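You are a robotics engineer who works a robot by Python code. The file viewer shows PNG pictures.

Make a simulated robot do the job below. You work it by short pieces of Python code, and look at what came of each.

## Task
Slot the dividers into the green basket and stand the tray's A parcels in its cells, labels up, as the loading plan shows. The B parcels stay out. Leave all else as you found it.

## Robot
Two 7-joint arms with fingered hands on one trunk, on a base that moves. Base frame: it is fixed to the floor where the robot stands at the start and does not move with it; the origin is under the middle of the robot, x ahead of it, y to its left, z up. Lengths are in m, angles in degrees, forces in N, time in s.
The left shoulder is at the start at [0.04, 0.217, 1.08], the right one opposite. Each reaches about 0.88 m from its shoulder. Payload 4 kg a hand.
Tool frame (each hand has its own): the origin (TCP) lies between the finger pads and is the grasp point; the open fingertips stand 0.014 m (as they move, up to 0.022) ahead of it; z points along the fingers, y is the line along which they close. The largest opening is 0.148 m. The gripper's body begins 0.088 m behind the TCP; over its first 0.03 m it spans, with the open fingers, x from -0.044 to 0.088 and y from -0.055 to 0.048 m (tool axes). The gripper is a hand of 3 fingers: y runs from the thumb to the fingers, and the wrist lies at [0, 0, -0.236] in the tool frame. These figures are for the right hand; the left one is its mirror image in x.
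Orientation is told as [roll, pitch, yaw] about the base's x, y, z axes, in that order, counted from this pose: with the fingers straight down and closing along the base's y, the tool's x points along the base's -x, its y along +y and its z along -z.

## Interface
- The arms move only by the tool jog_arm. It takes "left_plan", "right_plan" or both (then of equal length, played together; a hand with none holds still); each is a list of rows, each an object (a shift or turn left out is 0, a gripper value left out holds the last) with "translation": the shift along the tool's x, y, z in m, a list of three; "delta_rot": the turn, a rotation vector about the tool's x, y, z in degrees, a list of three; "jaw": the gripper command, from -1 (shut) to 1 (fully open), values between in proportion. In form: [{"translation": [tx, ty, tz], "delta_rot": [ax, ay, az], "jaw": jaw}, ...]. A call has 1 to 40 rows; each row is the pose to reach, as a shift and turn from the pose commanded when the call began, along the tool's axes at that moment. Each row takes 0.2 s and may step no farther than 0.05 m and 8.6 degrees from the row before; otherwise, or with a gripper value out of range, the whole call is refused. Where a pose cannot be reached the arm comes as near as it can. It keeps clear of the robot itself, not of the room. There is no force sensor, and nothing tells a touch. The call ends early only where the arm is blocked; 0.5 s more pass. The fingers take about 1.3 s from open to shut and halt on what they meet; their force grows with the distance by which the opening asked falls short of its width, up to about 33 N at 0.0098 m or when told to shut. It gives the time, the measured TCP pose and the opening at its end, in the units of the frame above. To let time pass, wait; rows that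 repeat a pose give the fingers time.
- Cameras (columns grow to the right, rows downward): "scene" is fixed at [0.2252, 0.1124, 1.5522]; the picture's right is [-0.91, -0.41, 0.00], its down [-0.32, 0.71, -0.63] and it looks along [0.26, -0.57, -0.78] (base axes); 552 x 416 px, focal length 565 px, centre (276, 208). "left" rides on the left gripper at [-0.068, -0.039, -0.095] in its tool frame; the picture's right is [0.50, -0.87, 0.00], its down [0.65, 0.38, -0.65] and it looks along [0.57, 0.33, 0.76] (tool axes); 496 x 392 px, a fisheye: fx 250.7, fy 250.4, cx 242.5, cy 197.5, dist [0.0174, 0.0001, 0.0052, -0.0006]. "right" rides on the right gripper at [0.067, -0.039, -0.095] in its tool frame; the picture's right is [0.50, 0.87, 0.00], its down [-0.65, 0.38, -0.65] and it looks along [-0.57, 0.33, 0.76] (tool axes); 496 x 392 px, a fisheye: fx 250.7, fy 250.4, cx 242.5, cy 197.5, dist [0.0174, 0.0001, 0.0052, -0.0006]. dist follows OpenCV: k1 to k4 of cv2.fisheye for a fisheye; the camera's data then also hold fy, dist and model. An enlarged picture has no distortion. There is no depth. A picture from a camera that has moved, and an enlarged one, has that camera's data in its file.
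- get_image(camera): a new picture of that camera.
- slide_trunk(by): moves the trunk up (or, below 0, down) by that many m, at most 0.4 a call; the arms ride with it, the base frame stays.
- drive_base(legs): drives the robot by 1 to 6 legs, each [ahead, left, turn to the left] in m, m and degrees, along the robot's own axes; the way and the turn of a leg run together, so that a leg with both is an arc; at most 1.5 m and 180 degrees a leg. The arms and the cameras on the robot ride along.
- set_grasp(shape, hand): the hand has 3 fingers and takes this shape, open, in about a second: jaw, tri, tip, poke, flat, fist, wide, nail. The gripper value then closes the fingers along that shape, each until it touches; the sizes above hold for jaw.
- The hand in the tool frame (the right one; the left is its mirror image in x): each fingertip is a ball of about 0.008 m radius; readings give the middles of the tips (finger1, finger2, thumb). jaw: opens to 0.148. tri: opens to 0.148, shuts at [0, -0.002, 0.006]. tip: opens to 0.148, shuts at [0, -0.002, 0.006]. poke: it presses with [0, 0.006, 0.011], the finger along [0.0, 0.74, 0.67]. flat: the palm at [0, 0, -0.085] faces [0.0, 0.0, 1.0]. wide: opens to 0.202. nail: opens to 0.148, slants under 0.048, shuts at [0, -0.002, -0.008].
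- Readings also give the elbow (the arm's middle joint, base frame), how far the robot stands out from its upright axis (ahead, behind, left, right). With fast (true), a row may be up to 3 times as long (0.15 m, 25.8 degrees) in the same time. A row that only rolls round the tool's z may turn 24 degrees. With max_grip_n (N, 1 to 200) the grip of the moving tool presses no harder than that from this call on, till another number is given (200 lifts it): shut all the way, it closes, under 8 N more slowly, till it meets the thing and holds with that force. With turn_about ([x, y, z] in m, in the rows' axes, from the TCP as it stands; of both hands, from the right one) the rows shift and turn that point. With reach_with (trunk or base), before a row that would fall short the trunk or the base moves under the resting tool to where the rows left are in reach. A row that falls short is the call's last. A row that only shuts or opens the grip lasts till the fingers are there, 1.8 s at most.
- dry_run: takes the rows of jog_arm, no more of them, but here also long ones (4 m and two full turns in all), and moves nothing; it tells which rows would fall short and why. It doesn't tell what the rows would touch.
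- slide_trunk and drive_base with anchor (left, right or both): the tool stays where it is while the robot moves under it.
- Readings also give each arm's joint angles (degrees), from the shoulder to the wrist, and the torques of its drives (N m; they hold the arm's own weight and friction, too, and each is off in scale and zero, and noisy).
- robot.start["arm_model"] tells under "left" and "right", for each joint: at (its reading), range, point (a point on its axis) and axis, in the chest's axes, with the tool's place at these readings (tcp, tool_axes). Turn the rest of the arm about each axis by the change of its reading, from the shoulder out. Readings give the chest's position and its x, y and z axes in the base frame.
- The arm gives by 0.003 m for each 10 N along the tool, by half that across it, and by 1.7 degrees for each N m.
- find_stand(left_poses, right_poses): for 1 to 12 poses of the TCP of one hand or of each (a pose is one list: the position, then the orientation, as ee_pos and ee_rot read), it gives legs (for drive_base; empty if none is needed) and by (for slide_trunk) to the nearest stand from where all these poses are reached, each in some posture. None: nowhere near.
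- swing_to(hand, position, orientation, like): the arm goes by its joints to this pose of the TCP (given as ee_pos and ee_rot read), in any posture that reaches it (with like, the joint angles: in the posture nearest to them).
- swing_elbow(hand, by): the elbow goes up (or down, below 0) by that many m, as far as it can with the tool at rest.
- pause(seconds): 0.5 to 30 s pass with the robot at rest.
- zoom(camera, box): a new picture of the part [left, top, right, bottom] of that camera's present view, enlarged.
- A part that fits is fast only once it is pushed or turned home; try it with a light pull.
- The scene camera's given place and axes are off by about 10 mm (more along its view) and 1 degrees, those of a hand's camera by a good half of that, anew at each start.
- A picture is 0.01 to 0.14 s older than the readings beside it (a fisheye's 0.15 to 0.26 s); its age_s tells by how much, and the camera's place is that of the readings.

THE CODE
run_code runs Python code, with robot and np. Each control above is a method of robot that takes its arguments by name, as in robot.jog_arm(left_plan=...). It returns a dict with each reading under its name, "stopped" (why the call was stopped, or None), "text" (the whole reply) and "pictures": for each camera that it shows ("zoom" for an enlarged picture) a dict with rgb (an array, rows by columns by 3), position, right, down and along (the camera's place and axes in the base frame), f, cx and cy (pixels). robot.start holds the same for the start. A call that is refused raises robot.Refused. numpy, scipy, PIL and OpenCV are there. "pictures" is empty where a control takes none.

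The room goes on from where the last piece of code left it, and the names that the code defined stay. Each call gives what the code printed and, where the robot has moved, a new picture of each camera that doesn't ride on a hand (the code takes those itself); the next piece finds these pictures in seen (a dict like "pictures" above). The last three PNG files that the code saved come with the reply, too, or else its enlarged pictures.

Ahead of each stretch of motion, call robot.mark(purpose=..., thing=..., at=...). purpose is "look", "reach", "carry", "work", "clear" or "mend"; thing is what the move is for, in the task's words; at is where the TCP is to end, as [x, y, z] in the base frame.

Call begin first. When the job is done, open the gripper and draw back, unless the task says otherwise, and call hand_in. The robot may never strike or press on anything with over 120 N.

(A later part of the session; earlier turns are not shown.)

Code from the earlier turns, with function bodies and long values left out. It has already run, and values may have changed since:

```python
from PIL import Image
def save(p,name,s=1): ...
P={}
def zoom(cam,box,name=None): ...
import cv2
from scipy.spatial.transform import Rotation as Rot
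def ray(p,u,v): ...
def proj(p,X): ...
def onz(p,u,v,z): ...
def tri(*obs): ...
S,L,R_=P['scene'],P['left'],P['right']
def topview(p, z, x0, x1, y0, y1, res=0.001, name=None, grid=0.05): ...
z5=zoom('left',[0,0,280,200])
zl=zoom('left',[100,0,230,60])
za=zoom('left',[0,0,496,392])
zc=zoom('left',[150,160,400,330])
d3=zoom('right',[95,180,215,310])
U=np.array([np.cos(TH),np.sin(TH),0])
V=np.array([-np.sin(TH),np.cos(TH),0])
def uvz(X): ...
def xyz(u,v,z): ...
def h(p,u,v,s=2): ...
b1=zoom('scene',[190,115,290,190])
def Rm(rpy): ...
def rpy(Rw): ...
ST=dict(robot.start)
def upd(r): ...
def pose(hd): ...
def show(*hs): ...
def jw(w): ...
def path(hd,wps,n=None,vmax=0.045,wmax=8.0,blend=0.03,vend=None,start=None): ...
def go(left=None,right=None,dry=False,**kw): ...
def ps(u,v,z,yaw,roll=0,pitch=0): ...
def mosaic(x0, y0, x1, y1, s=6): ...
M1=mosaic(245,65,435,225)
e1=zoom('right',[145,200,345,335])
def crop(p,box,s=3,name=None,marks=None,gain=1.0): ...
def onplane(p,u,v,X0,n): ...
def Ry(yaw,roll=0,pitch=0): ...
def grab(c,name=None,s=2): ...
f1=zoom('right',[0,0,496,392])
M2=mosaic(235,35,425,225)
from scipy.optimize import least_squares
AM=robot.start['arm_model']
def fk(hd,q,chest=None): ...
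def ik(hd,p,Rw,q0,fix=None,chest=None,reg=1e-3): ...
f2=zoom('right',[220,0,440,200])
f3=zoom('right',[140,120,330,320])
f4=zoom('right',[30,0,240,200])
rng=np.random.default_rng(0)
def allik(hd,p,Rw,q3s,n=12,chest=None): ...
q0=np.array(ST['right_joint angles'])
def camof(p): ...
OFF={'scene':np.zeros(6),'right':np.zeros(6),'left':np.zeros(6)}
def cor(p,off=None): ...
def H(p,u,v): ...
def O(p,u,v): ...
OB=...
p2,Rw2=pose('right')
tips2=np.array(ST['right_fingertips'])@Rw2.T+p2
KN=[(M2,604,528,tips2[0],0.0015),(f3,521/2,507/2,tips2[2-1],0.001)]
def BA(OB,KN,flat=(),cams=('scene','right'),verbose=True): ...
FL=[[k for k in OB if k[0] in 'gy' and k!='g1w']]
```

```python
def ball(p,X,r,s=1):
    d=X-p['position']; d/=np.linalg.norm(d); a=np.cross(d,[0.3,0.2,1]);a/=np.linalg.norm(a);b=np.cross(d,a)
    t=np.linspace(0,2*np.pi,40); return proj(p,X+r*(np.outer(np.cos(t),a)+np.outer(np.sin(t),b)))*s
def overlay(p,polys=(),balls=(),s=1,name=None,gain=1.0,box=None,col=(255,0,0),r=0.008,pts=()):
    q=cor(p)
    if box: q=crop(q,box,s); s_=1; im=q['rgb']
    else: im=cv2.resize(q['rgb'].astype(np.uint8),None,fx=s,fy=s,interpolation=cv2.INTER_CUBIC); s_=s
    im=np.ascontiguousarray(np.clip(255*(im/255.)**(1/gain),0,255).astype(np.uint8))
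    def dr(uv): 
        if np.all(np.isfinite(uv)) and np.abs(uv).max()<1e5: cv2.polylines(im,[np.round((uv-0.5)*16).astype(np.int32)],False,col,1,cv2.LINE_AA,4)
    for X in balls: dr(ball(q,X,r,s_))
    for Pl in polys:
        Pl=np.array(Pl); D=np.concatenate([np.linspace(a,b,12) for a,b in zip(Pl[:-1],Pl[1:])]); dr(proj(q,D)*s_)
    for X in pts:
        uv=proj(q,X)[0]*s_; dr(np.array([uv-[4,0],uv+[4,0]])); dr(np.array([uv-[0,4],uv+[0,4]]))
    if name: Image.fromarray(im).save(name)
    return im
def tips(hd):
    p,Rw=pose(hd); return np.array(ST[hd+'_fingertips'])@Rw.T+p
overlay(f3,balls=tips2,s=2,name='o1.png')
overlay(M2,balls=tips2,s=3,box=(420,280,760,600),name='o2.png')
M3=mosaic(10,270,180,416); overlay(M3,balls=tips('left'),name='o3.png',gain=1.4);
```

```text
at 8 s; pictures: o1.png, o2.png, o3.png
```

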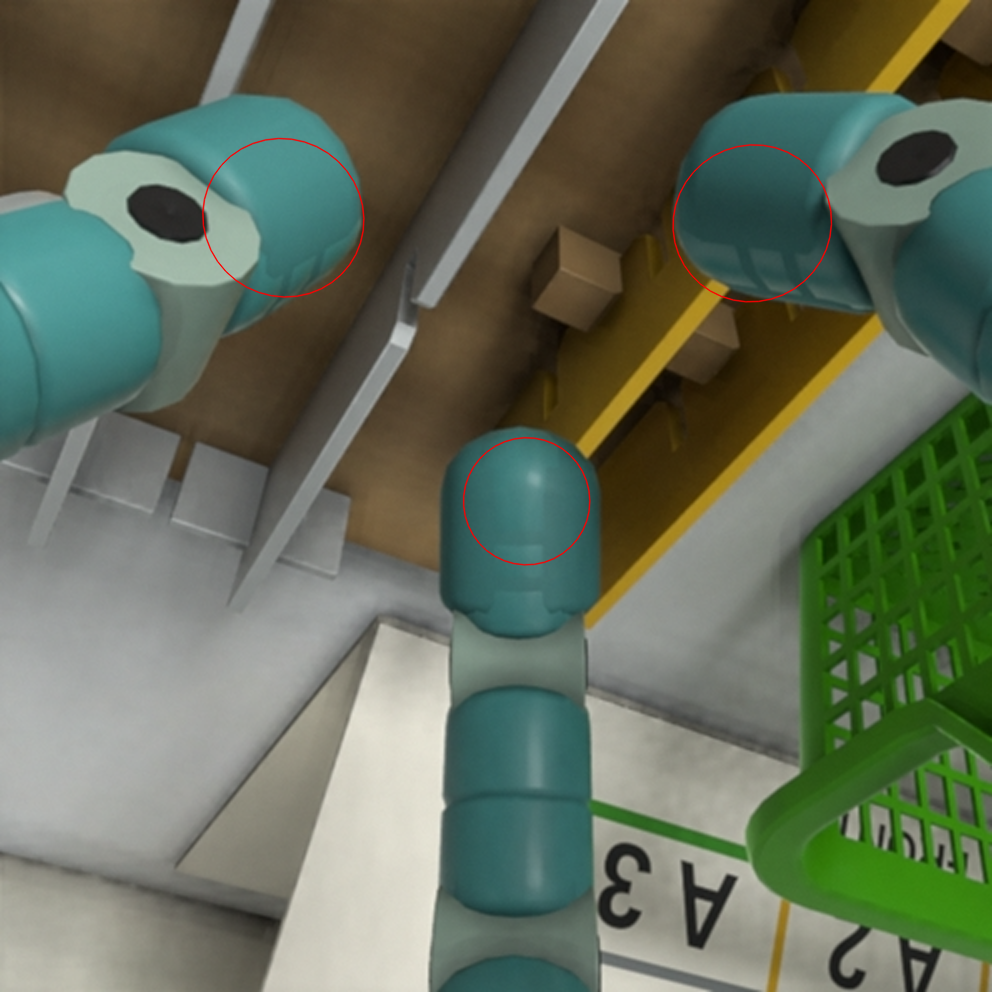

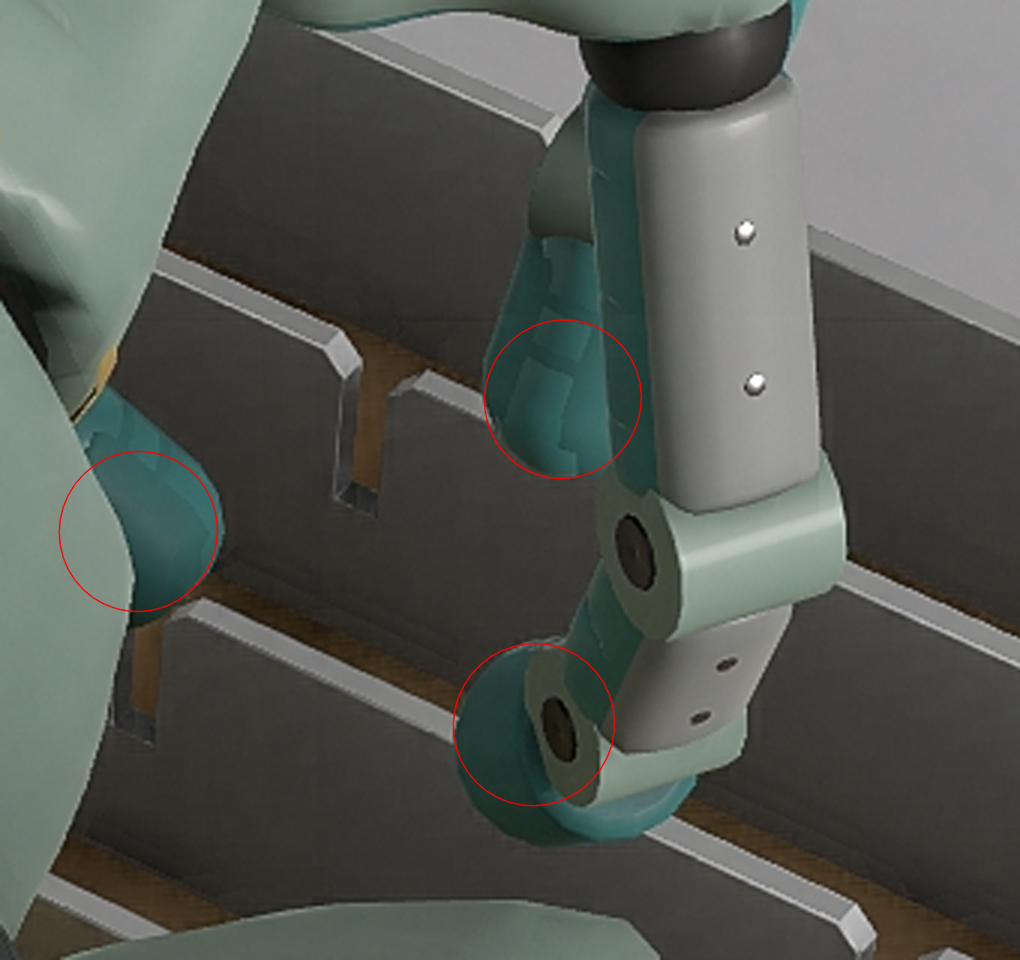

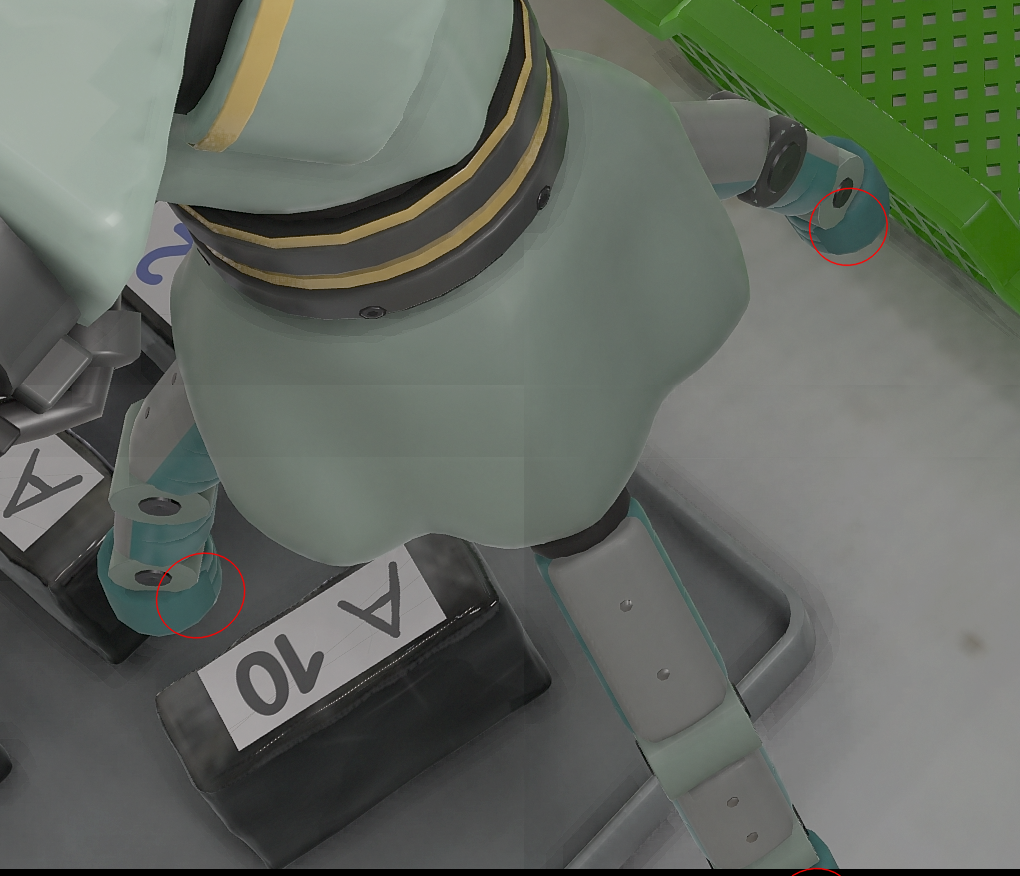

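```python
SIL=[]
def addsil(p,hd_pose,ft,i,pts,s=1,org=(0,0)):
    for u,v in pts: SIL.append((p,u/s+org[0],v/s+org[1],hd_pose,np.array(ft[i])))
ps2=pose('right'); ft2=ST['right_fingertips']
addsil(f3,ps2,ft2,2,[(300,102),(330,125),(352,158),(361,195),(355,230)],2)
addsil(f3,ps2,ft2,0,[(712,115),(688,152),(676,195),(680,240),(700,268)],2)
addsil(f3,ps2,ft2,1,[(520,428),(480,436),(452,462),(441,500),(565,438),(592,465),(601,500)],2)
addsil(M2,ps2,ft2,0,[(456,735),(466,790),(500,828),(550,845),(480,668)],3,(420,280))
addsil(M2,ps2,ft2,1,[(223,530),(215,490),(205,580),(170,612),(135,627)],3,(420,280))
addsil(M2,ps2,ft2,2,[(484,385),(495,432),(530,465),(570,478)],3,(420,280))
psl=pose('left'); ftl=ST['left_fingertips']
addsil(M3,psl,ftl,2,[(890,205),(878,235),(850,252),(820,250),(880,165)])
addsil(M3,psl,ftl,0,[(103,590),(125,625),(160,636),(195,627),(218,598)])
ps0=(np.array(robot.start['right_ee_pos']),Rm(robot.start['right_ee_rot'])); ft0=robot.start['right_fingertips']
addsil(R_,ps0,ft0,2,[(160,187),(187,200),(198,230),(132,200)],2)
addsil(R_,ps0,ft0,0,[(795,186),(766,200),(757,228),(825,198)],2)
addsil(R_,ps0,ft0,1,[(478,528),(452,555),(505,555)],2)
TIP=np.array([0.0105,0.0025,-0.0025])
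def tipc(ps_,t,TIP):
    r=np.array([t[0],t[1],0]); r/=np.linalg.norm(r)
    return ps_[0]+ps_[1]@(t+r*TIP[1]+np.array([0,0,TIP[2]]))
def BA(OB,flat=(),cams=('scene','right'),verbose=True,extra=None):
    global TIP,VO
    names=list(OB); X0=np.array([tri(*[(cor(p),u,v) for p,u,v in OB[k]])[0] for k in names])
    vk=lambda p:tuple(np.round(p['position'],4))
    views=sorted({vk(p) for k in names for p,u,v in OB[k] if camof(p)!='scene'})
    nc=len(cams)*6; nv=len(views)*6
    def f(x,rep=False):
        off=dict(OFF); r=[]
        for i,c in enumerate(cams):
            off[c]=x[6*i:6*i+6]; s=1 if c=='scene' else 0.6
            r+=list(off[c][:3]/(np.array([.006,.006,.012])*s))+list(off[c][3:]/(np.radians(.7)*s))
        vo=x[nc:nc+nv].reshape(-1,6); r+=list((vo/np.array([.0005]*3+[np.radians(.12)]*3)).ravel())
        tp=x[nc+nv:nc+nv+3]; r+=[(tp[0]-.0105)/.001,(tp[1]-tp[0]+.008)/.001,(tp[2]+tp[0]-.008)/.0005]
        X=x[nc+nv+3:].reshape(-1,3); cache={}
        def cp(p,tool=False):
            key=(id(p),tool)
            if key not in cache:
                c=camof(p); o=off[c]
                if c!='scene' and not tool: o=o+vo[views.index(vk(p))]
                cache[key]=cor(p,{c:o})
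            return cache[key]
        for k,Xk in zip(names,X):
            ee=[]
            for p,u,v in OB[k]:
                q=cp(p); e=(proj(q,Xk)[0]-[u,v])
                r+=list(e/(1.0 if camof(p)=='scene' else 0.9)); ee.append(round(float(np.hypot(*e)),1))
            if rep: print(k,uvz(Xk),ee)
        es=[]
        for p,u,v,ps_,t in SIL:
            o,d=ray(cp(p,True),u,v); c=tipc(ps_,t,tp)-o; e=np.linalg.norm(c-d*(c@d))-tp[0]; es.append(e)
            r.append(e/(0.0012 if camof(p)=='scene' else 0.0006))
        if rep: print('sil',np.round(np.array(es)*1000,1))
        for grp in flat:
            z=np.array([X[names.index(k),2] for k in grp]); r+=list((z-z.mean())/0.0002)
        if extra: r+=list(extra(dict(zip(names,X))))
        return np.array(r)
    x0=np.r_[np.concatenate([OFF[c] for c in cams]),np.zeros(nv),TIP,X0.ravel()]
    s=least_squares(f,x0,x_scale=0.001,loss='soft_l1',f_scale=2.0,max_nfev=25)
    for i,c in enumerate(cams): OFF[c]=s.x[6*i:6*i+6].copy(); print(c,OFF[c][:3]*1000,np.degrees(OFF[c][3:]))
    TIP=s.x[nc+nv:nc+nv+3]; print('tip',TIP)
    if verbose: f(s.x,True); print('views',s.x[nc:nc+nv].reshape(-1,6)*np.array([1000]*3+[57.3]*3))
    return dict(zip(names,s.x[nc+nv+3:].reshape(-1,3)))
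XB=BA(OB,FL)
def tipsc(hd): return [tipc(pose(hd),np.array(t),TIP) for t in ST[hd+'_fingertips']]
overlay(f3,balls=tipsc('right'),s=2,name='o1.png',r=TIP[0])
overlay(M2,balls=tipsc('right'),s=3,box=(420,280,760,600),name='o2.png',r=TIP[0])
overlay(M3,balls=tipsc('left'),name='o3.png',gain=1.4,r=TIP[0]);
```

```text
scene [-5.1019  3.1393 -6.1181] [-0.4754 -0.2642 -0.5133]
right [2.1288 1.2893 3.5865] [ 0.2329 -0.1109 -0.3651]
tip [ 0.0098  0.0023 -0.0018]
board [ 0.4415 -0.4213  0.7602] [0.6, 0.7, 0.9]
y2n [ 0.4885 -0.4629  0.8011] [0.2, 1.4, 1.6, 0.8]
y1n [ 0.4821 -0.433   0.8008] [0.4, 1.0, 1.0, 0.5]
y1f [ 0.7044 -0.4252  0.8009] [1.0, 0.4, 0.6, 0.2]
y2f [ 0.7114 -0.4554  0.8009] [0.3, 0.9]
g1s1 [ 0.5452 -0.5044  0.8006] [2.4, 1.7, 1.3]
g1s2 [ 0.5565 -0.5038  0.8007] [0.9, 1.6, 1.3]
g1s3 [ 0.6392 -0.5011  0.8008] [0.6, 1.6, 1.0]
g1s4 [ 0.651  -0.5007  0.8008] [0.1, 0.7, 0.8]
g1f [ 0.7425 -0.4975  0.8007] [0.7, 0.7, 0.3]
g1n [ 0.4536 -0.5071  0.8007] [0.1, 0.8, 1.2, 1.1]
g1w [ 0.4576 -0.4879  0.7866] [0.3, 0.5, 0.4, 0.3]
g4s1 [ 0.5502 -0.6425  0.8008] [0.8, 1.4, 0.8]
g4s2 [ 0.5618 -0.6422  0.8009] [1.6, 1.8, 0.4]
g3s1 [ 0.5484 -0.5963  0.8008] [0.8, 0.8, 0.3]
g3s2 [ 0.5601 -0.5962  0.8009] [2.1, 2.6, 1.1]
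g4f [ 0.7481 -0.6363  0.8008] [0.3, 0.1]
g4n [ 0.4585 -0.645   0.8008] [0.4, 0.4]
g2n [ 0.4552 -0.5533  0.8007] [0.3, 2.4, 0.9, 1.0]
plan [ 0.7841 -0.4473  0.7572] [0.4, 0.1, 0.4]
sil [ 0.8  0.5  0.3  0.2  0.   1.1 -0.  -0.6 -0.5 -0.7 -0.   0.5  0.8  0.7  0.3  0.4  0.3 -1.  -0.5  0.2  0.9 -0.5  0.9  0.7  0.6  0.3  0.4 -0.3 -0.3
 -0.6 -0.5  0.2 -0.2 -0.4 -0.2  1.9  2.1  0.8  0.1  0.1 -0.3 -1.3 -1.7 -0.6 -0.7 -0.9 -0.1  0.6 -1.2 -1.3 -0.   0.1]
views [[-0.2029  0.3309 -0.2787 -0.1996 -0.0192  0.0396]
 [-0.1721 -0.0709  0.2015  0.1255 -0.0294 -0.1145]
 [ 0.3714  0.0579  0.6567  0.0078  0.0098 -0.004 ]]
at 8 s; pictures: o1.png, o2.png, o3.png
```

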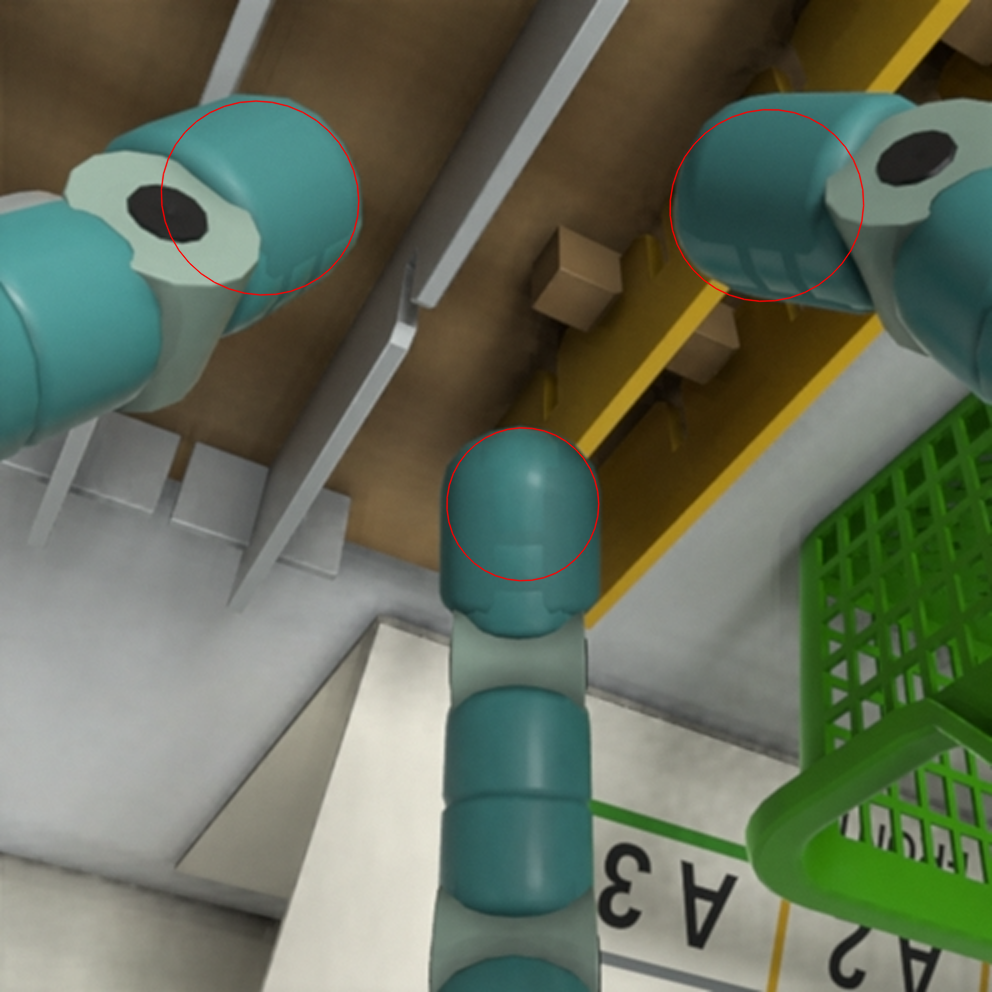

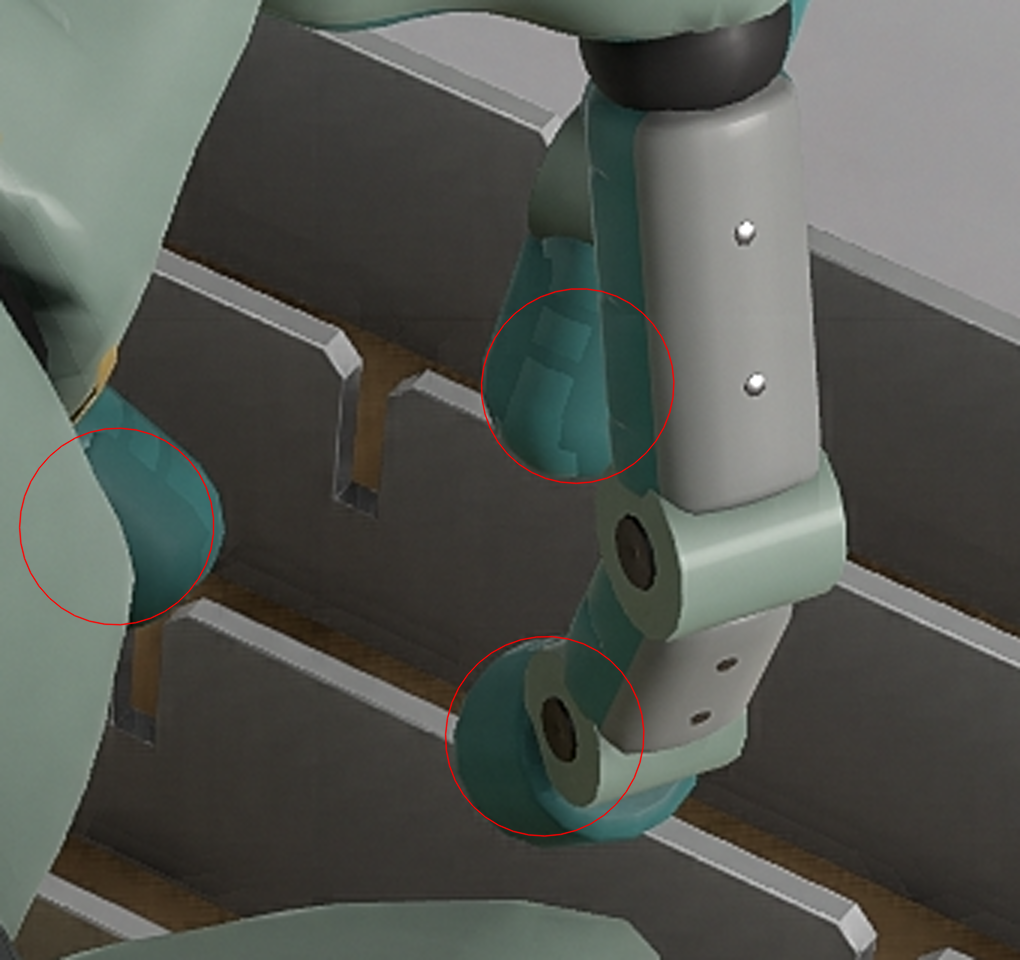

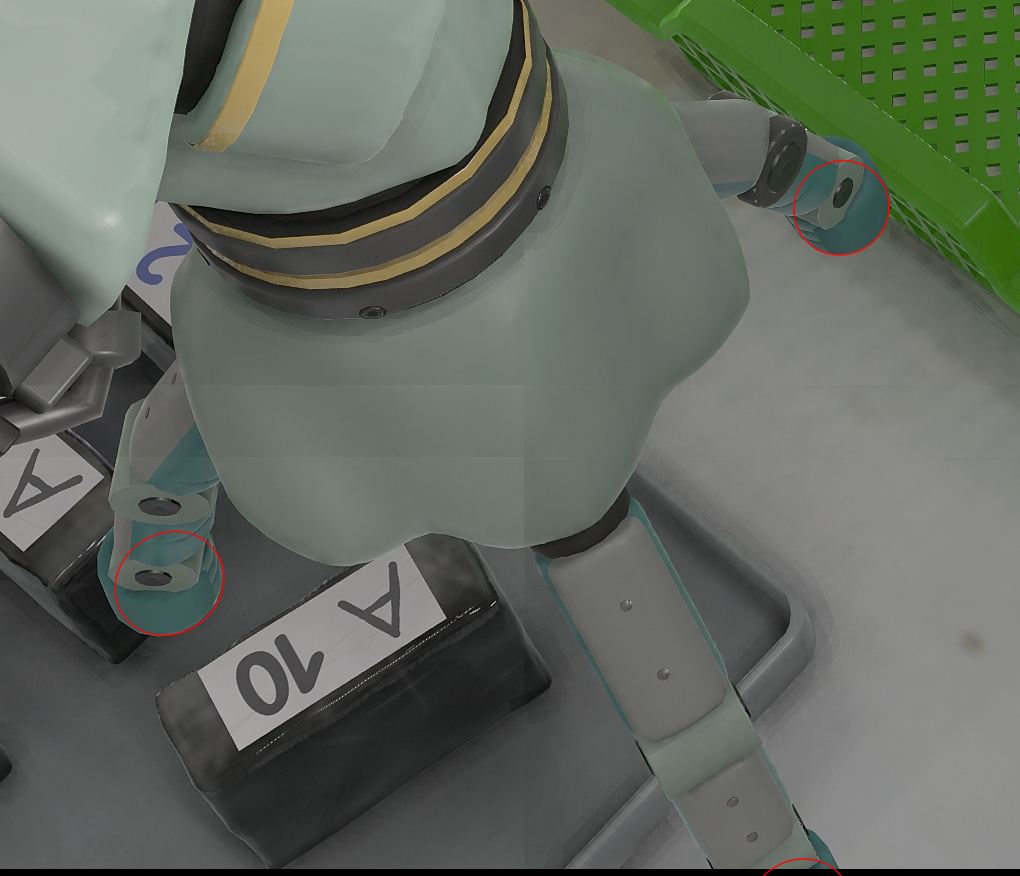

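```python
robot.mark(purpose='reach',thing='grey divider (elbow outward, so that the basket is in reach too)',at=list(map(float,xyz(0.598,-0.501,0.793))))
go(right=[(xyz(0.59,-0.52,0.96),Ry(-10.4))])
q,e,pts=ik('right',xyz(0.598,-0.505,0.95),Ry(-10.4),np.array([108,62,-108,99,-118,105,90.]),fix=(2,-108)); print(q,e,uvz(pts[3]))
try:
    r=upd(robot.swing_to(hand='right',position=list(map(float,xyz(0.598,-0.505,0.95))),orientation=[0,0,-10.4],like=list(map(float,q))))
    print(r['text'][:300])
except robot.Refused as ex: print('refused',ex)
show()
```

```text
[ 116.0934   60.2112 -108.       95.9154 -114.6696  114.5204   84.3696] 7.252316750450282e-06 [ 0.3525 -0.6362  1.1617]
refused it found no way there; nothing moved
left xyz [0.5191, -0.0469, 0.9252] uvz [0.5172 0.0648 0.9252] rot [-0.1, -0.1, -0.5] w 0.1479 q [106.4, 44.7, -93.7, 124.6, -111.5, 109.1, -33.8] elbow [0.4314 0.3321 1.1561]
right xyz [0.4669, -0.6343, 0.9586] uvz [ 0.5913 -0.5203  0.9586] rot [-0.1, 0.0, -10.5] w 0.039 q [90.5, -15.1, 68.4, 97.0, 29.2, 144.9, -52.0] elbow [ 0.5203 -0.2678  1.0922]
t 9.0 stopped None base [0.093, -0.1435, -12.1] chest [0.0991, -0.1439, 1.0773]
at 9 s; pictures: scene
```

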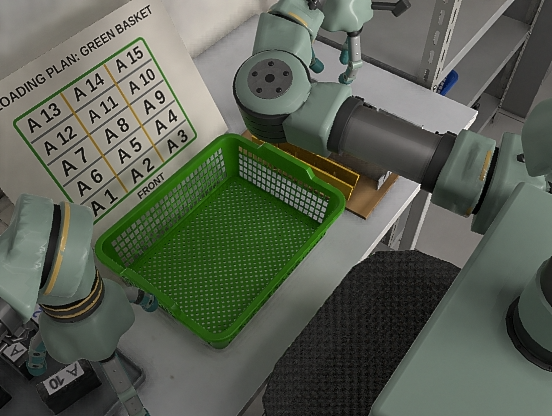

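```python
q0=np.array(ST['right_joint angles']); qf=q.copy()
def segdev(qa,qb,n=11):
    F=[fk('right',qa+(qb-qa)*s) for s in np.linspace(0,1,n)]
    Pp=np.array([f[0] for f in F]); a,b=Pp[0],Pp[-1]; d=b-a
    t=np.clip((Pp-a)@d/max(d@d,1e-9),0,1); dev=np.linalg.norm(Pp-a-np.outer(t,d),axis=1)
    return dev.max(),min(a[2],b[2])-Pp[:,2].min(),np.linalg.norm(np.diff(Pp,axis=0),axis=1).sum(),F
for (u,v,z) in[(0.68,-0.64,0.95),(0.70,-0.64,0.95),(0.71,-0.64,0.95),(0.70,-0.62,0.99)]:
  for q3 in(-30,-60,-90):
    qv,e,pts=ik('right',xyz(u,v,z),Ry(-10.4),np.array([105,40,q3,30,-90,130,30.]),fix=(2,q3))
    qi,e2,_=ik('right',xyz(u,v,z),Ry(-10.4),np.array([100,20,60,30,30,130,-30.]),fix=(2,65))
    print(u,v,z,q3,np.round(qv),round(e,1),uvz(pts[3]),'from here',np.round(segdev(q0,qv)[:3],3),'from stretched',np.round(segdev(qi,qv)[:3],3),round(e2,1),'stretched to final',np.round(segdev(qi,qf)[:3],3))
```

```text
0.68 -0.64 0.95 -30 [  73.   57.  -37.   68. -164.  139.   36.] 42.2 [ 0.3763 -0.6291  1.039 ] from here [0.408 0.    1.236] from stretched [0.478 0.    1.324] 0.0 stretched to final [0.56  0.    1.576]
0.68 -0.64 0.95 -60 [  89.   51.  -61.   52. -164.  143.   30.] 5.0 [ 0.4136 -0.6009  1.0904] from here [0.451 0.    1.349] from stretched [0.507 0.    1.403] 0.0 stretched to final [0.56  0.    1.576]
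0.68 -0.64 0.95 -90 [ 102.   51.  -90.   49. -135.  127.   41.] 0.0 [ 0.4092 -0.6003  1.1298] from here [0.501 0.    1.483] from stretched [0.556 0.    1.524] 0.0 stretched to final [0.56  0.    1.576]
0.7 -0.64 0.95 -30 [  75.   54.  -38.   62. -164.  136.   36.] 45.0 [ 0.3916 -0.618   1.0435] from here [0.416 0.    1.267] from stretched [0.486 0.    1.364] 0.0 stretched to final [0.572 0.    1.628]
0.7 -0.64 0.95 -60 [  91.   47.  -61.   43. -164.  139.   28.] 6.4 [ 0.4329 -0.5808  1.0986] from here [0.461 0.    1.391] from stretched [0.51  0.    1.437] 0.0 stretched to final [0.572 0.    1.628]
0.7 -0.64 0.95 -90 [ 101.   46.  -90.   39. -136.  126.   36.] 0.0 [ 0.4336 -0.5749  1.1327] from here [0.505 0.    1.512] from stretched [0.549 0.    1.535] 0.0 stretched to final [0.572 0.    1.628]
0.71 -0.64 0.95 -30 [  76.   52.  -38.   59. -164.  134.   35.] 46.3 [ 0.3994 -0.6119  1.0464] from here [0.42  0.    1.284] from stretched [0.49  0.    1.384] 0.0 stretched to final [0.58 0.   1.66]
0.71 -0.64 0.95 -60 [  92.   44.  -61.   37. -164.  137.   27.] 6.9 [ 0.4438 -0.5677  1.1047] from here [0.468 0.    1.417] from stretched [0.508 0.    1.451] 0.0 stretched to final [0.58 0.   1.66]
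0.71 -0.64 0.95 -90 [ 101.   42.  -90.   31. -136.  126.   32.] 0.0 [ 0.4483 -0.5569  1.1345] from here [0.508 0.    1.53 ] from stretched [0.539 0.    1.532] 0.0 stretched to final [0.58 0.   1.66]
0.7 -0.62 0.99 -30 [  79.   54.  -39.   65. -164.  140.   37.] 52.0 [ 0.3929 -0.6184  1.0587] from here [0.423 0.    1.231] from stretched [0.474 0.    1.318] 0.0 stretched to final [0.575 0.    1.595]
0.7 -0.62 0.99 -60 [  95.   47.  -63.   48. -164.  144.   29.] 13.5 [ 0.4279 -0.5843  1.1147] from here [0.466 0.    1.349] from stretched [0.5   0.    1.394] 0.0 stretched to final [0.575 0.    1.595]
0.7 -0.62 0.99 -90 [ 105.   44.  -90.   40. -140.  133.   34.] 0.0 [ 0.4354 -0.5672  1.1533] from here [0.511 0.    1.472] from stretched [0.535 0.    1.489] 0.0 stretched to final [0.575 0.    1.595]
at 9 s; pictures: none, as the robot has not moved
```

```python
u,v,z=0.71,-0.64,0.95
qv,e,pts=ik('right',xyz(u,v,z),Ry(-10.4),np.array([105,40,-90,30,-90,130,30.]),fix=(2,-90))
qi,e2,_=ik('right',xyz(u,v,z),Ry(-10.4),np.array([100,20,60,30,30,130,-30.]),fix=(2,65))
print(qi,qv)
for f in segdev(qi,qv)[3]: print(uvz(f[0]),uvz(f[2][5]),uvz(f[2][3]),f[1][:,2])
qq=qi.copy()
for q3 in range(65,-148,-15):
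    qq,e,pts=ik('right',xyz(u,v,z),Ry(-10.4),qq,fix=(2,q3)); print(q3,np.round(qq),round(e,1),uvz(pts[3]))
for q,e in allik('right',xyz(u,v,z),Ry(-10.4),[60,0,-60,-90],n=10): print('  ',np.round(q),e)
```

```text
[ 94.5753  16.8078  65.      31.0718  58.6008 134.3     -7.9826] [ 100.9939   42.2704  -90.       31.0574 -136.3099  125.6996   32.4752]
[ 0.71 -0.64  0.95] [ 0.7101 -0.64    1.1856] [ 0.5027 -0.4651  1.1189] [-0. -0. -1.]
[ 0.6208 -0.7454  1.0266] [ 0.6988 -0.6439  1.2244] [ 0.4969 -0.476   1.129 ] [-0.4152 -0.3507 -0.8395]
[ 0.5384 -0.7889  1.1561] [ 0.6912 -0.6403  1.2564] [ 0.4914 -0.4852  1.1377] [-0.7679 -0.4786 -0.4259]
[ 0.4874 -0.7543  1.2983] [ 0.6877 -0.6316  1.2799] [ 0.4863 -0.4932  1.1445] [-0.9415 -0.328   0.078 ]
[ 0.4845 -0.6541  1.4067] [ 0.6884 -0.6206  1.2936] [ 0.4816 -0.5005  1.1491] [-0.8759  0.0453  0.4803]
[ 0.5304 -0.5254  1.4455] [ 0.6926 -0.6101  1.297 ] [ 0.4771 -0.5077  1.1515] [-0.5959  0.4978  0.6301]
[ 0.6085 -0.4159  1.4016] [ 0.699  -0.6028  1.2904] [ 0.4727 -0.5154  1.1517] [-0.2062  0.8569  0.4725]
[ 0.6899 -0.3664  1.2901] [ 0.706  -0.6009  1.2743] [ 0.4681 -0.5239  1.1498] [0.1454 0.9871 0.067 ]
[ 0.7441 -0.3963  1.1479] [ 0.7116 -0.606   1.2502] [ 0.4627 -0.5336  1.146 ] [ 0.3249  0.8401 -0.4343]
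[ 0.7513 -0.4978  1.0215] [ 0.7136 -0.619   1.22  ] [ 0.4562 -0.5445  1.1408] [ 0.2661  0.4685 -0.8424]
[ 0.71 -0.64  0.95] [ 0.7101 -0.64    1.1856] [ 0.4483 -0.5569  1.1345] [-0. -0. -1.]
65 [ 95.  17.  65.  31.  59. 134.  -8.] 0.0 [ 0.5027 -0.4651  1.1189]
50 [ 91.  19.  50.  31.  69. 143. -12.] 0.0 [ 0.5008 -0.4732  1.1053]
35 [ 88.  22.  35.  31.  79. 151. -15.] 0.0 [ 0.4967 -0.4842  1.0947]
20 [ 87.  25.  20.  31.  91. 158. -16.] 0.0 [ 0.4909 -0.497   1.0877]
5 [ 86.  29.   5.  31. 105. 161. -14.] 0.0 [ 0.484  -0.5103  1.0849]
-10 [ 86.  32. -10.  31. 124. 159.  -7.] 0.0 [ 0.4766 -0.5231  1.0861]
-25 [ 87.  35. -25.  31. 144. 154.   2.] 0.0 [ 0.4694 -0.5343  1.0909]
-40 [ 89.  38. -40.  31. 164. 148.  11.] 0.8 [ 0.463  -0.5432  1.0982]
-55 [ 91.  39. -50.  34. 164. 155.   9.] 22.1 [ 0.4629 -0.5429  1.1025]
-70 [ 93.  39. -61.  36. 164. 162.   6.] 43.6 [ 0.4624 -0.5427  1.1105]
-85 [ 96.  37. -70.  33. 164. 164.   3.] 62.0 [ 0.4703 -0.5287  1.1214]
-100 [ 98.  33. -77.  30. 164. 164.   2.] 80.5 [ 0.4804 -0.5101  1.128 ]
-115 [ 98.  30. -85.  27. 164. 164.   1.] 99.6 [ 0.4892 -0.4926  1.1303]
-130 [ 99.  28. -92.  24. 164. 164.   0.] 119.2 [ 0.4969 -0.476   1.1291]
-145 [ 98.  25. -98.  23. 164. 164.  -1.] 139.1 [ 0.5038 -0.4601  1.1249]
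   [ 93.  17.  60.  31.  62. 137.  -9.] [ 0.5023 -0.4674  1.1141]
   [  93.   17.   60.   31.  -14. -137.  -86.] [ 0.5023 -0.4675  1.1142]
   [  86.   30.    0.   31.   74. -161.  -49.] [ 0.4816 -0.5147  1.0849]
   [ 86.  30.  -0.  31. 111. 161. -12.] [ 0.4816 -0.5147  1.0849]
   [  93.   41.  -60.   31.  116. -139.  -52.] [ 0.4555 -0.5521  1.1115]
   [ 101.   42.  -90.   31. -136.  126.   32.] [ 0.4483 -0.5569  1.1345]
   [ 101.   42.  -90.   31.  132. -126.  -59.] [ 0.4483 -0.5568  1.1345]
at 9 s; pictures: none, as the robot has not moved
```

```python
def fkv(hd,Q,chest=None):
    m=AM[hd]; cp,ca=chest or (np.array(ST['chest position']),np.array(ST['chest axes'])); N=len(Q)
    Rr=np.tile(np.eye(3),(N,1,1));t=np.zeros((N,3));pts=[]
    for i in range(7):
        a=np.array(m['axis'][i]);a/=np.linalg.norm(a);p=np.array(m['point'][i])
        pts.append(Rr@p+t)
        K=np.array([[0,-a[2],a[1]],[a[2],0,-a[0]],[-a[1],a[0],0]]); th=np.radians(Q[:,i]-m['at'][i])[:,None,None]
        Ri=np.eye(3)+np.sin(th)*K+(1-np.cos(th))*(K@K)
        t=np.einsum('nij,nj->ni',Rr,p-Ri@p)+t; Rr=Rr@Ri
    tcp=Rr@np.array(m['tcp'])+t; Rt=Rr@np.array(m['tool_axes']).T
    return tcp@ca+cp,ca.T@Rt,np.stack(pts,1)@ca+cp
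W=np.stack([U,V,[0,0,1]],1)
def clear(tcp,pts):
    el,wr=pts[:,3],pts[:,5]
    B=[(el,.075),((el+wr)/2,.06),(wr,.07),((wr+tcp)/2,.10),(tcp,.05)]; c=[]
    for i,(X,r) in enumerate(B):
        Y=X@W; u,v,z=Y.T
        c.append(np.hypot(np.maximum(0.41-u,0),np.maximum(z-0.87,0))-r)
        c.append(np.hypot(np.maximum(0.78+(z-0.75)*0.3-u,0),np.maximum(-0.45-v,0))-r)
        c.append(v+0.85-r)
        rad=np.hypot(u-0.122,v+0.12)
        c.append(np.hypot(np.maximum(rad-0.24,0),np.maximum(z-0.97,0))-r)
        if i>0: c.append(np.hypot(np.maximum(u-0.24,0),np.maximum(np.abs(v+0.12)-0.3,0))-r)
    return np.min(c)
def seg(qa,qb,n=13):
    tcp,Rt,pts=fkv('right',qa+np.outer(np.linspace(0,1,n),qb-qa)); a,b=tcp[0],tcp[-1]; d=b-a
    t=np.clip((tcp-a)@d/max(d@d,1e-9),0,1); dev=np.linalg.norm(tcp-a-np.outer(t,d),axis=1).max()
    return dev,min(a[2],b[2])-tcp[:,2].min(),np.linalg.norm(np.diff(tcp,axis=0),axis=1).sum(),clear(tcp,pts)
from scipy.optimize import minimize
rg=np.array(AM['right']['range'])
qfA=qf; qfB,e,_=ik('right',xyz(0.598,-0.505,0.95),Ry(-10.4),np.array([116,60,-108,96,130,-114,-20.]),fix=(2,-108)); print(qfB,e)
best=[]
for nm,qe in(('A',qfA),('B',qfB)):
    def cost(x):
        qv=np.r_[x,(q0[6]+qe[6])/2]; a=seg(q0,qv);b=seg(qv,qe)
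        return a[2]+b[2]+(np.abs(qv-q0).max()+np.abs(qe-qv).max())/300+20*(max(a[0]-.15,0)+max(b[0]-.15,0)+max(a[1]-.03,0)+max(b[1]-.03,0)+max(0.02-min(a[3],b[3]),0))
    for k in range(6):
        x0=np.clip((q0+qe)[:6]/2+rng.normal(0,25,6),rg[:6,0]+10,rg[:6,1]-10)
        s=minimize(cost,x0,method='Powell',bounds=list(zip(rg[:6,0]+8,rg[:6,1]-8)),options=dict(maxfev=1200))
        qv=np.r_[s.x,(q0[6]+qe[6])/2]; p,Rt,pts=fk('right',qv)
        print(nm,round(s.fun,2),np.round(qv),np.round(seg(q0,qv),3),np.round(seg(qv,qe),3),uvz(p),uvz(pts[3]),Rt[:,2]); best.append((s.fun,nm,qv))
```

```text
[ 116.0987   60.207  -108.       95.9227  141.0984 -114.5362  -19.8524] 4.913995072320538e-06
A 1.87 [ 65.  26. -19. 119. -60. 156.  16.] [0.159 0.    0.525 0.018] [0.15  0.    0.52  0.018] [ 0.3084 -0.3797  1.1203] [ 0.4769 -0.4829  0.9625] [-0.9215  0.1108 -0.3723]
A 2.48 [106. 120. -54.  97. -46. 121.  16.] [0.158 0.    0.965 0.009] [0.026 0.    0.469 0.009] [ 0.239  -0.5527  1.2381] [ 0.0042 -0.663   1.0526] [ 0.5616  0.8194 -0.1149]
A 1.87 [ 50.  81. -46.  76.  -3. 156.  16.] [0.117 0.    0.554 0.02 ] [0.15  0.008 0.56  0.02 ] [ 0.4031 -0.6724  1.2529] [ 0.2355 -0.6916  1.0467] [-0.3475  0.4563  0.8192]
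A 1.65 [ 81.  52. -34.  35. -58. 156.  16.] [0.15  0.    0.616 0.02 ] [0.124 0.    0.442 0.02 ] [ 0.5444 -0.5773  1.2727] [ 0.4006 -0.6125  1.0676] [-0.1651  0.8298  0.5332]
A 3.63 [ 29. -11.  -7.  71. -42. 120.  16.] [ 0.13   0.001  0.496 -0.075] [ 0.15   0.004  0.644 -0.075] [ 0.5672 -0.2405  1.0256] [ 0.3633 -0.2638  0.78  ] [-0.315  -0.0645  0.9469]
A 2.68 [ 62.  38. -16.  55. -45. 147.  16.] [0.173 0.    0.529 0.02 ] [0.18  0.    0.499 0.02 ] [ 0.5402 -0.5132  1.2065] [ 0.4341 -0.5525  0.965 ] [-0.5179  0.5794  0.6294]
B 4.35 [ 65.  78. -58.  87.  82.  91. -36.] [0.15 0.   0.74 0.02] [0.237 0.004 0.767 0.02 ] [ 0.5751 -0.7761  1.2984] [ 0.2589 -0.6865  1.0523] [ 0.0773 -0.4179  0.9052]
B 4.96 [ -3.  -6. -32. 106.  93.   9. -36.] [ 0.15   0.     0.892 -0.1  ] [ 0.15   0.01   0.803 -0.1  ] [ 0.6177 -0.0581  0.826 ] [ 0.1681 -0.2798  0.7163] [0.9556 0.153  0.2519]
B 5.0 [ 95.  82. -62.  95. 109.  75. -36.] [0.15  0.    0.881 0.02 ] [0.259 0.    0.879 0.02 ] [ 0.5005 -0.78    1.4523] [ 0.24   -0.6914  1.0999] [ 0.008  -0.5261  0.8504]
B 2.61 [119.  -6. -17.  10.  72.  48. -36.] [0.142 0.    0.778 0.041] [0.15  0.    0.972 0.03 ] [ 0.8201 -0.373   1.5929] [ 0.4667 -0.2884  1.2785] [ 0.3887 -0.597   0.7018]
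B 5.06 [-16.  -4. -26. 110.  86.  -3. -36.] [ 0.15   0.     0.932 -0.1  ] [ 0.15  0.    0.79 -0.1 ] [ 0.5522 -0.0783  0.7537] [ 0.0865 -0.2939  0.7226] [0.9661 0.2284 0.1203]
B 3.22 [ 69. -15. -28.  53.  33.  87. -36.] [0.177 0.    0.644 0.033] [0.154 0.    0.897 0.016] [ 0.7633 -0.2022  1.2829] [ 0.4981 -0.2255  0.9775] [ 0.1041 -0.5414  0.8343]
at 9 s; pictures: none, as the robot has not moved
```

```python
qv=min(best,key=lambda b:b[0])[2]; p,Rt,pts=fk('right',qv)
try:
    r=upd(robot.swing_to(hand='right',position=list(map(float,p)),orientation=list(map(float,rpy(Rt))),like=list(map(float,qv))))
    show('right')
    if np.abs(np.array(ST['right_joint angles'])-qv).max()<30 and not r['stopped']:
        r=upd(robot.swing_to(hand='right',position=list(map(float,xyz(0.598,-0.505,0.95))),orientation=[0,0,-10.4],like=list(map(float,qfA))))
except robot.Refused as ex: print('refused',ex)
show()
```

```text
right xyz [0.4098, -0.6827, 1.272] uvz [ 0.5458 -0.5797  1.272 ] rot [139.6, -45.5, -28.8] w 0.039 q [78.2, 52.7, -29.7, 38.2, -56.7, 152.8, 19.2] elbow [ 0.3962 -0.615   1.0647]
t 12.9 stopped None base [0.093, -0.1435, -12.1] chest [0.0983, -0.1464, 1.0876]
left xyz [0.5192, -0.0475, 0.9248] uvz [0.5174 0.0642 0.9248] rot [-0.1, -0.1, -0.6] w 0.1479 q [105.4, 44.8, -94.4, 125.0, -112.3, 108.0, -33.1] elbow [0.4311 0.3331 1.1624]
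right xyz [0.4766, -0.6199, 0.9508] uvz [ 0.5977 -0.5041  0.9508] rot [0.2, 0.0, -10.7] w 0.039 q [113.2, 61.0, -104.6, 97.7, -116.6, 115.4, 85.7] elbow [ 0.3517 -0.6429  1.1609]
t 16.7 stopped None base [0.093, -0.1435, -12.1] chest [0.0988, -0.1457, 1.087]
at 17 s; pictures: scene
```

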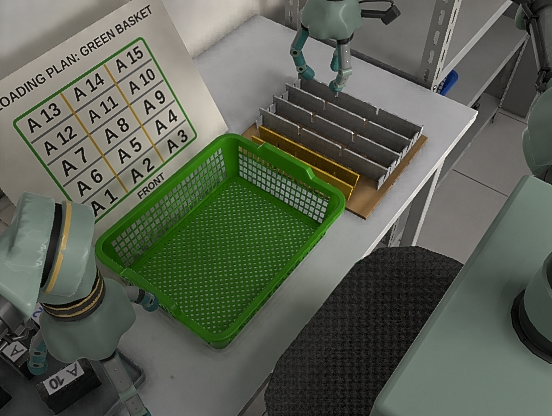

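```python
MB=mosaic(90,125,355,355); overlay(MB,name='mb.png',gain=1.3)
R3=grab('right','right.png')
g1=zoom('right',[290,100,470,330]); save(g1,'g1.png',2)
g2=zoom('right',[130,40,340,260])
ps3=pose('right'); ft3=ST['right_fingertips']
```

```text
at 17 s; pictures: mb.png, right.png, g1.png
```

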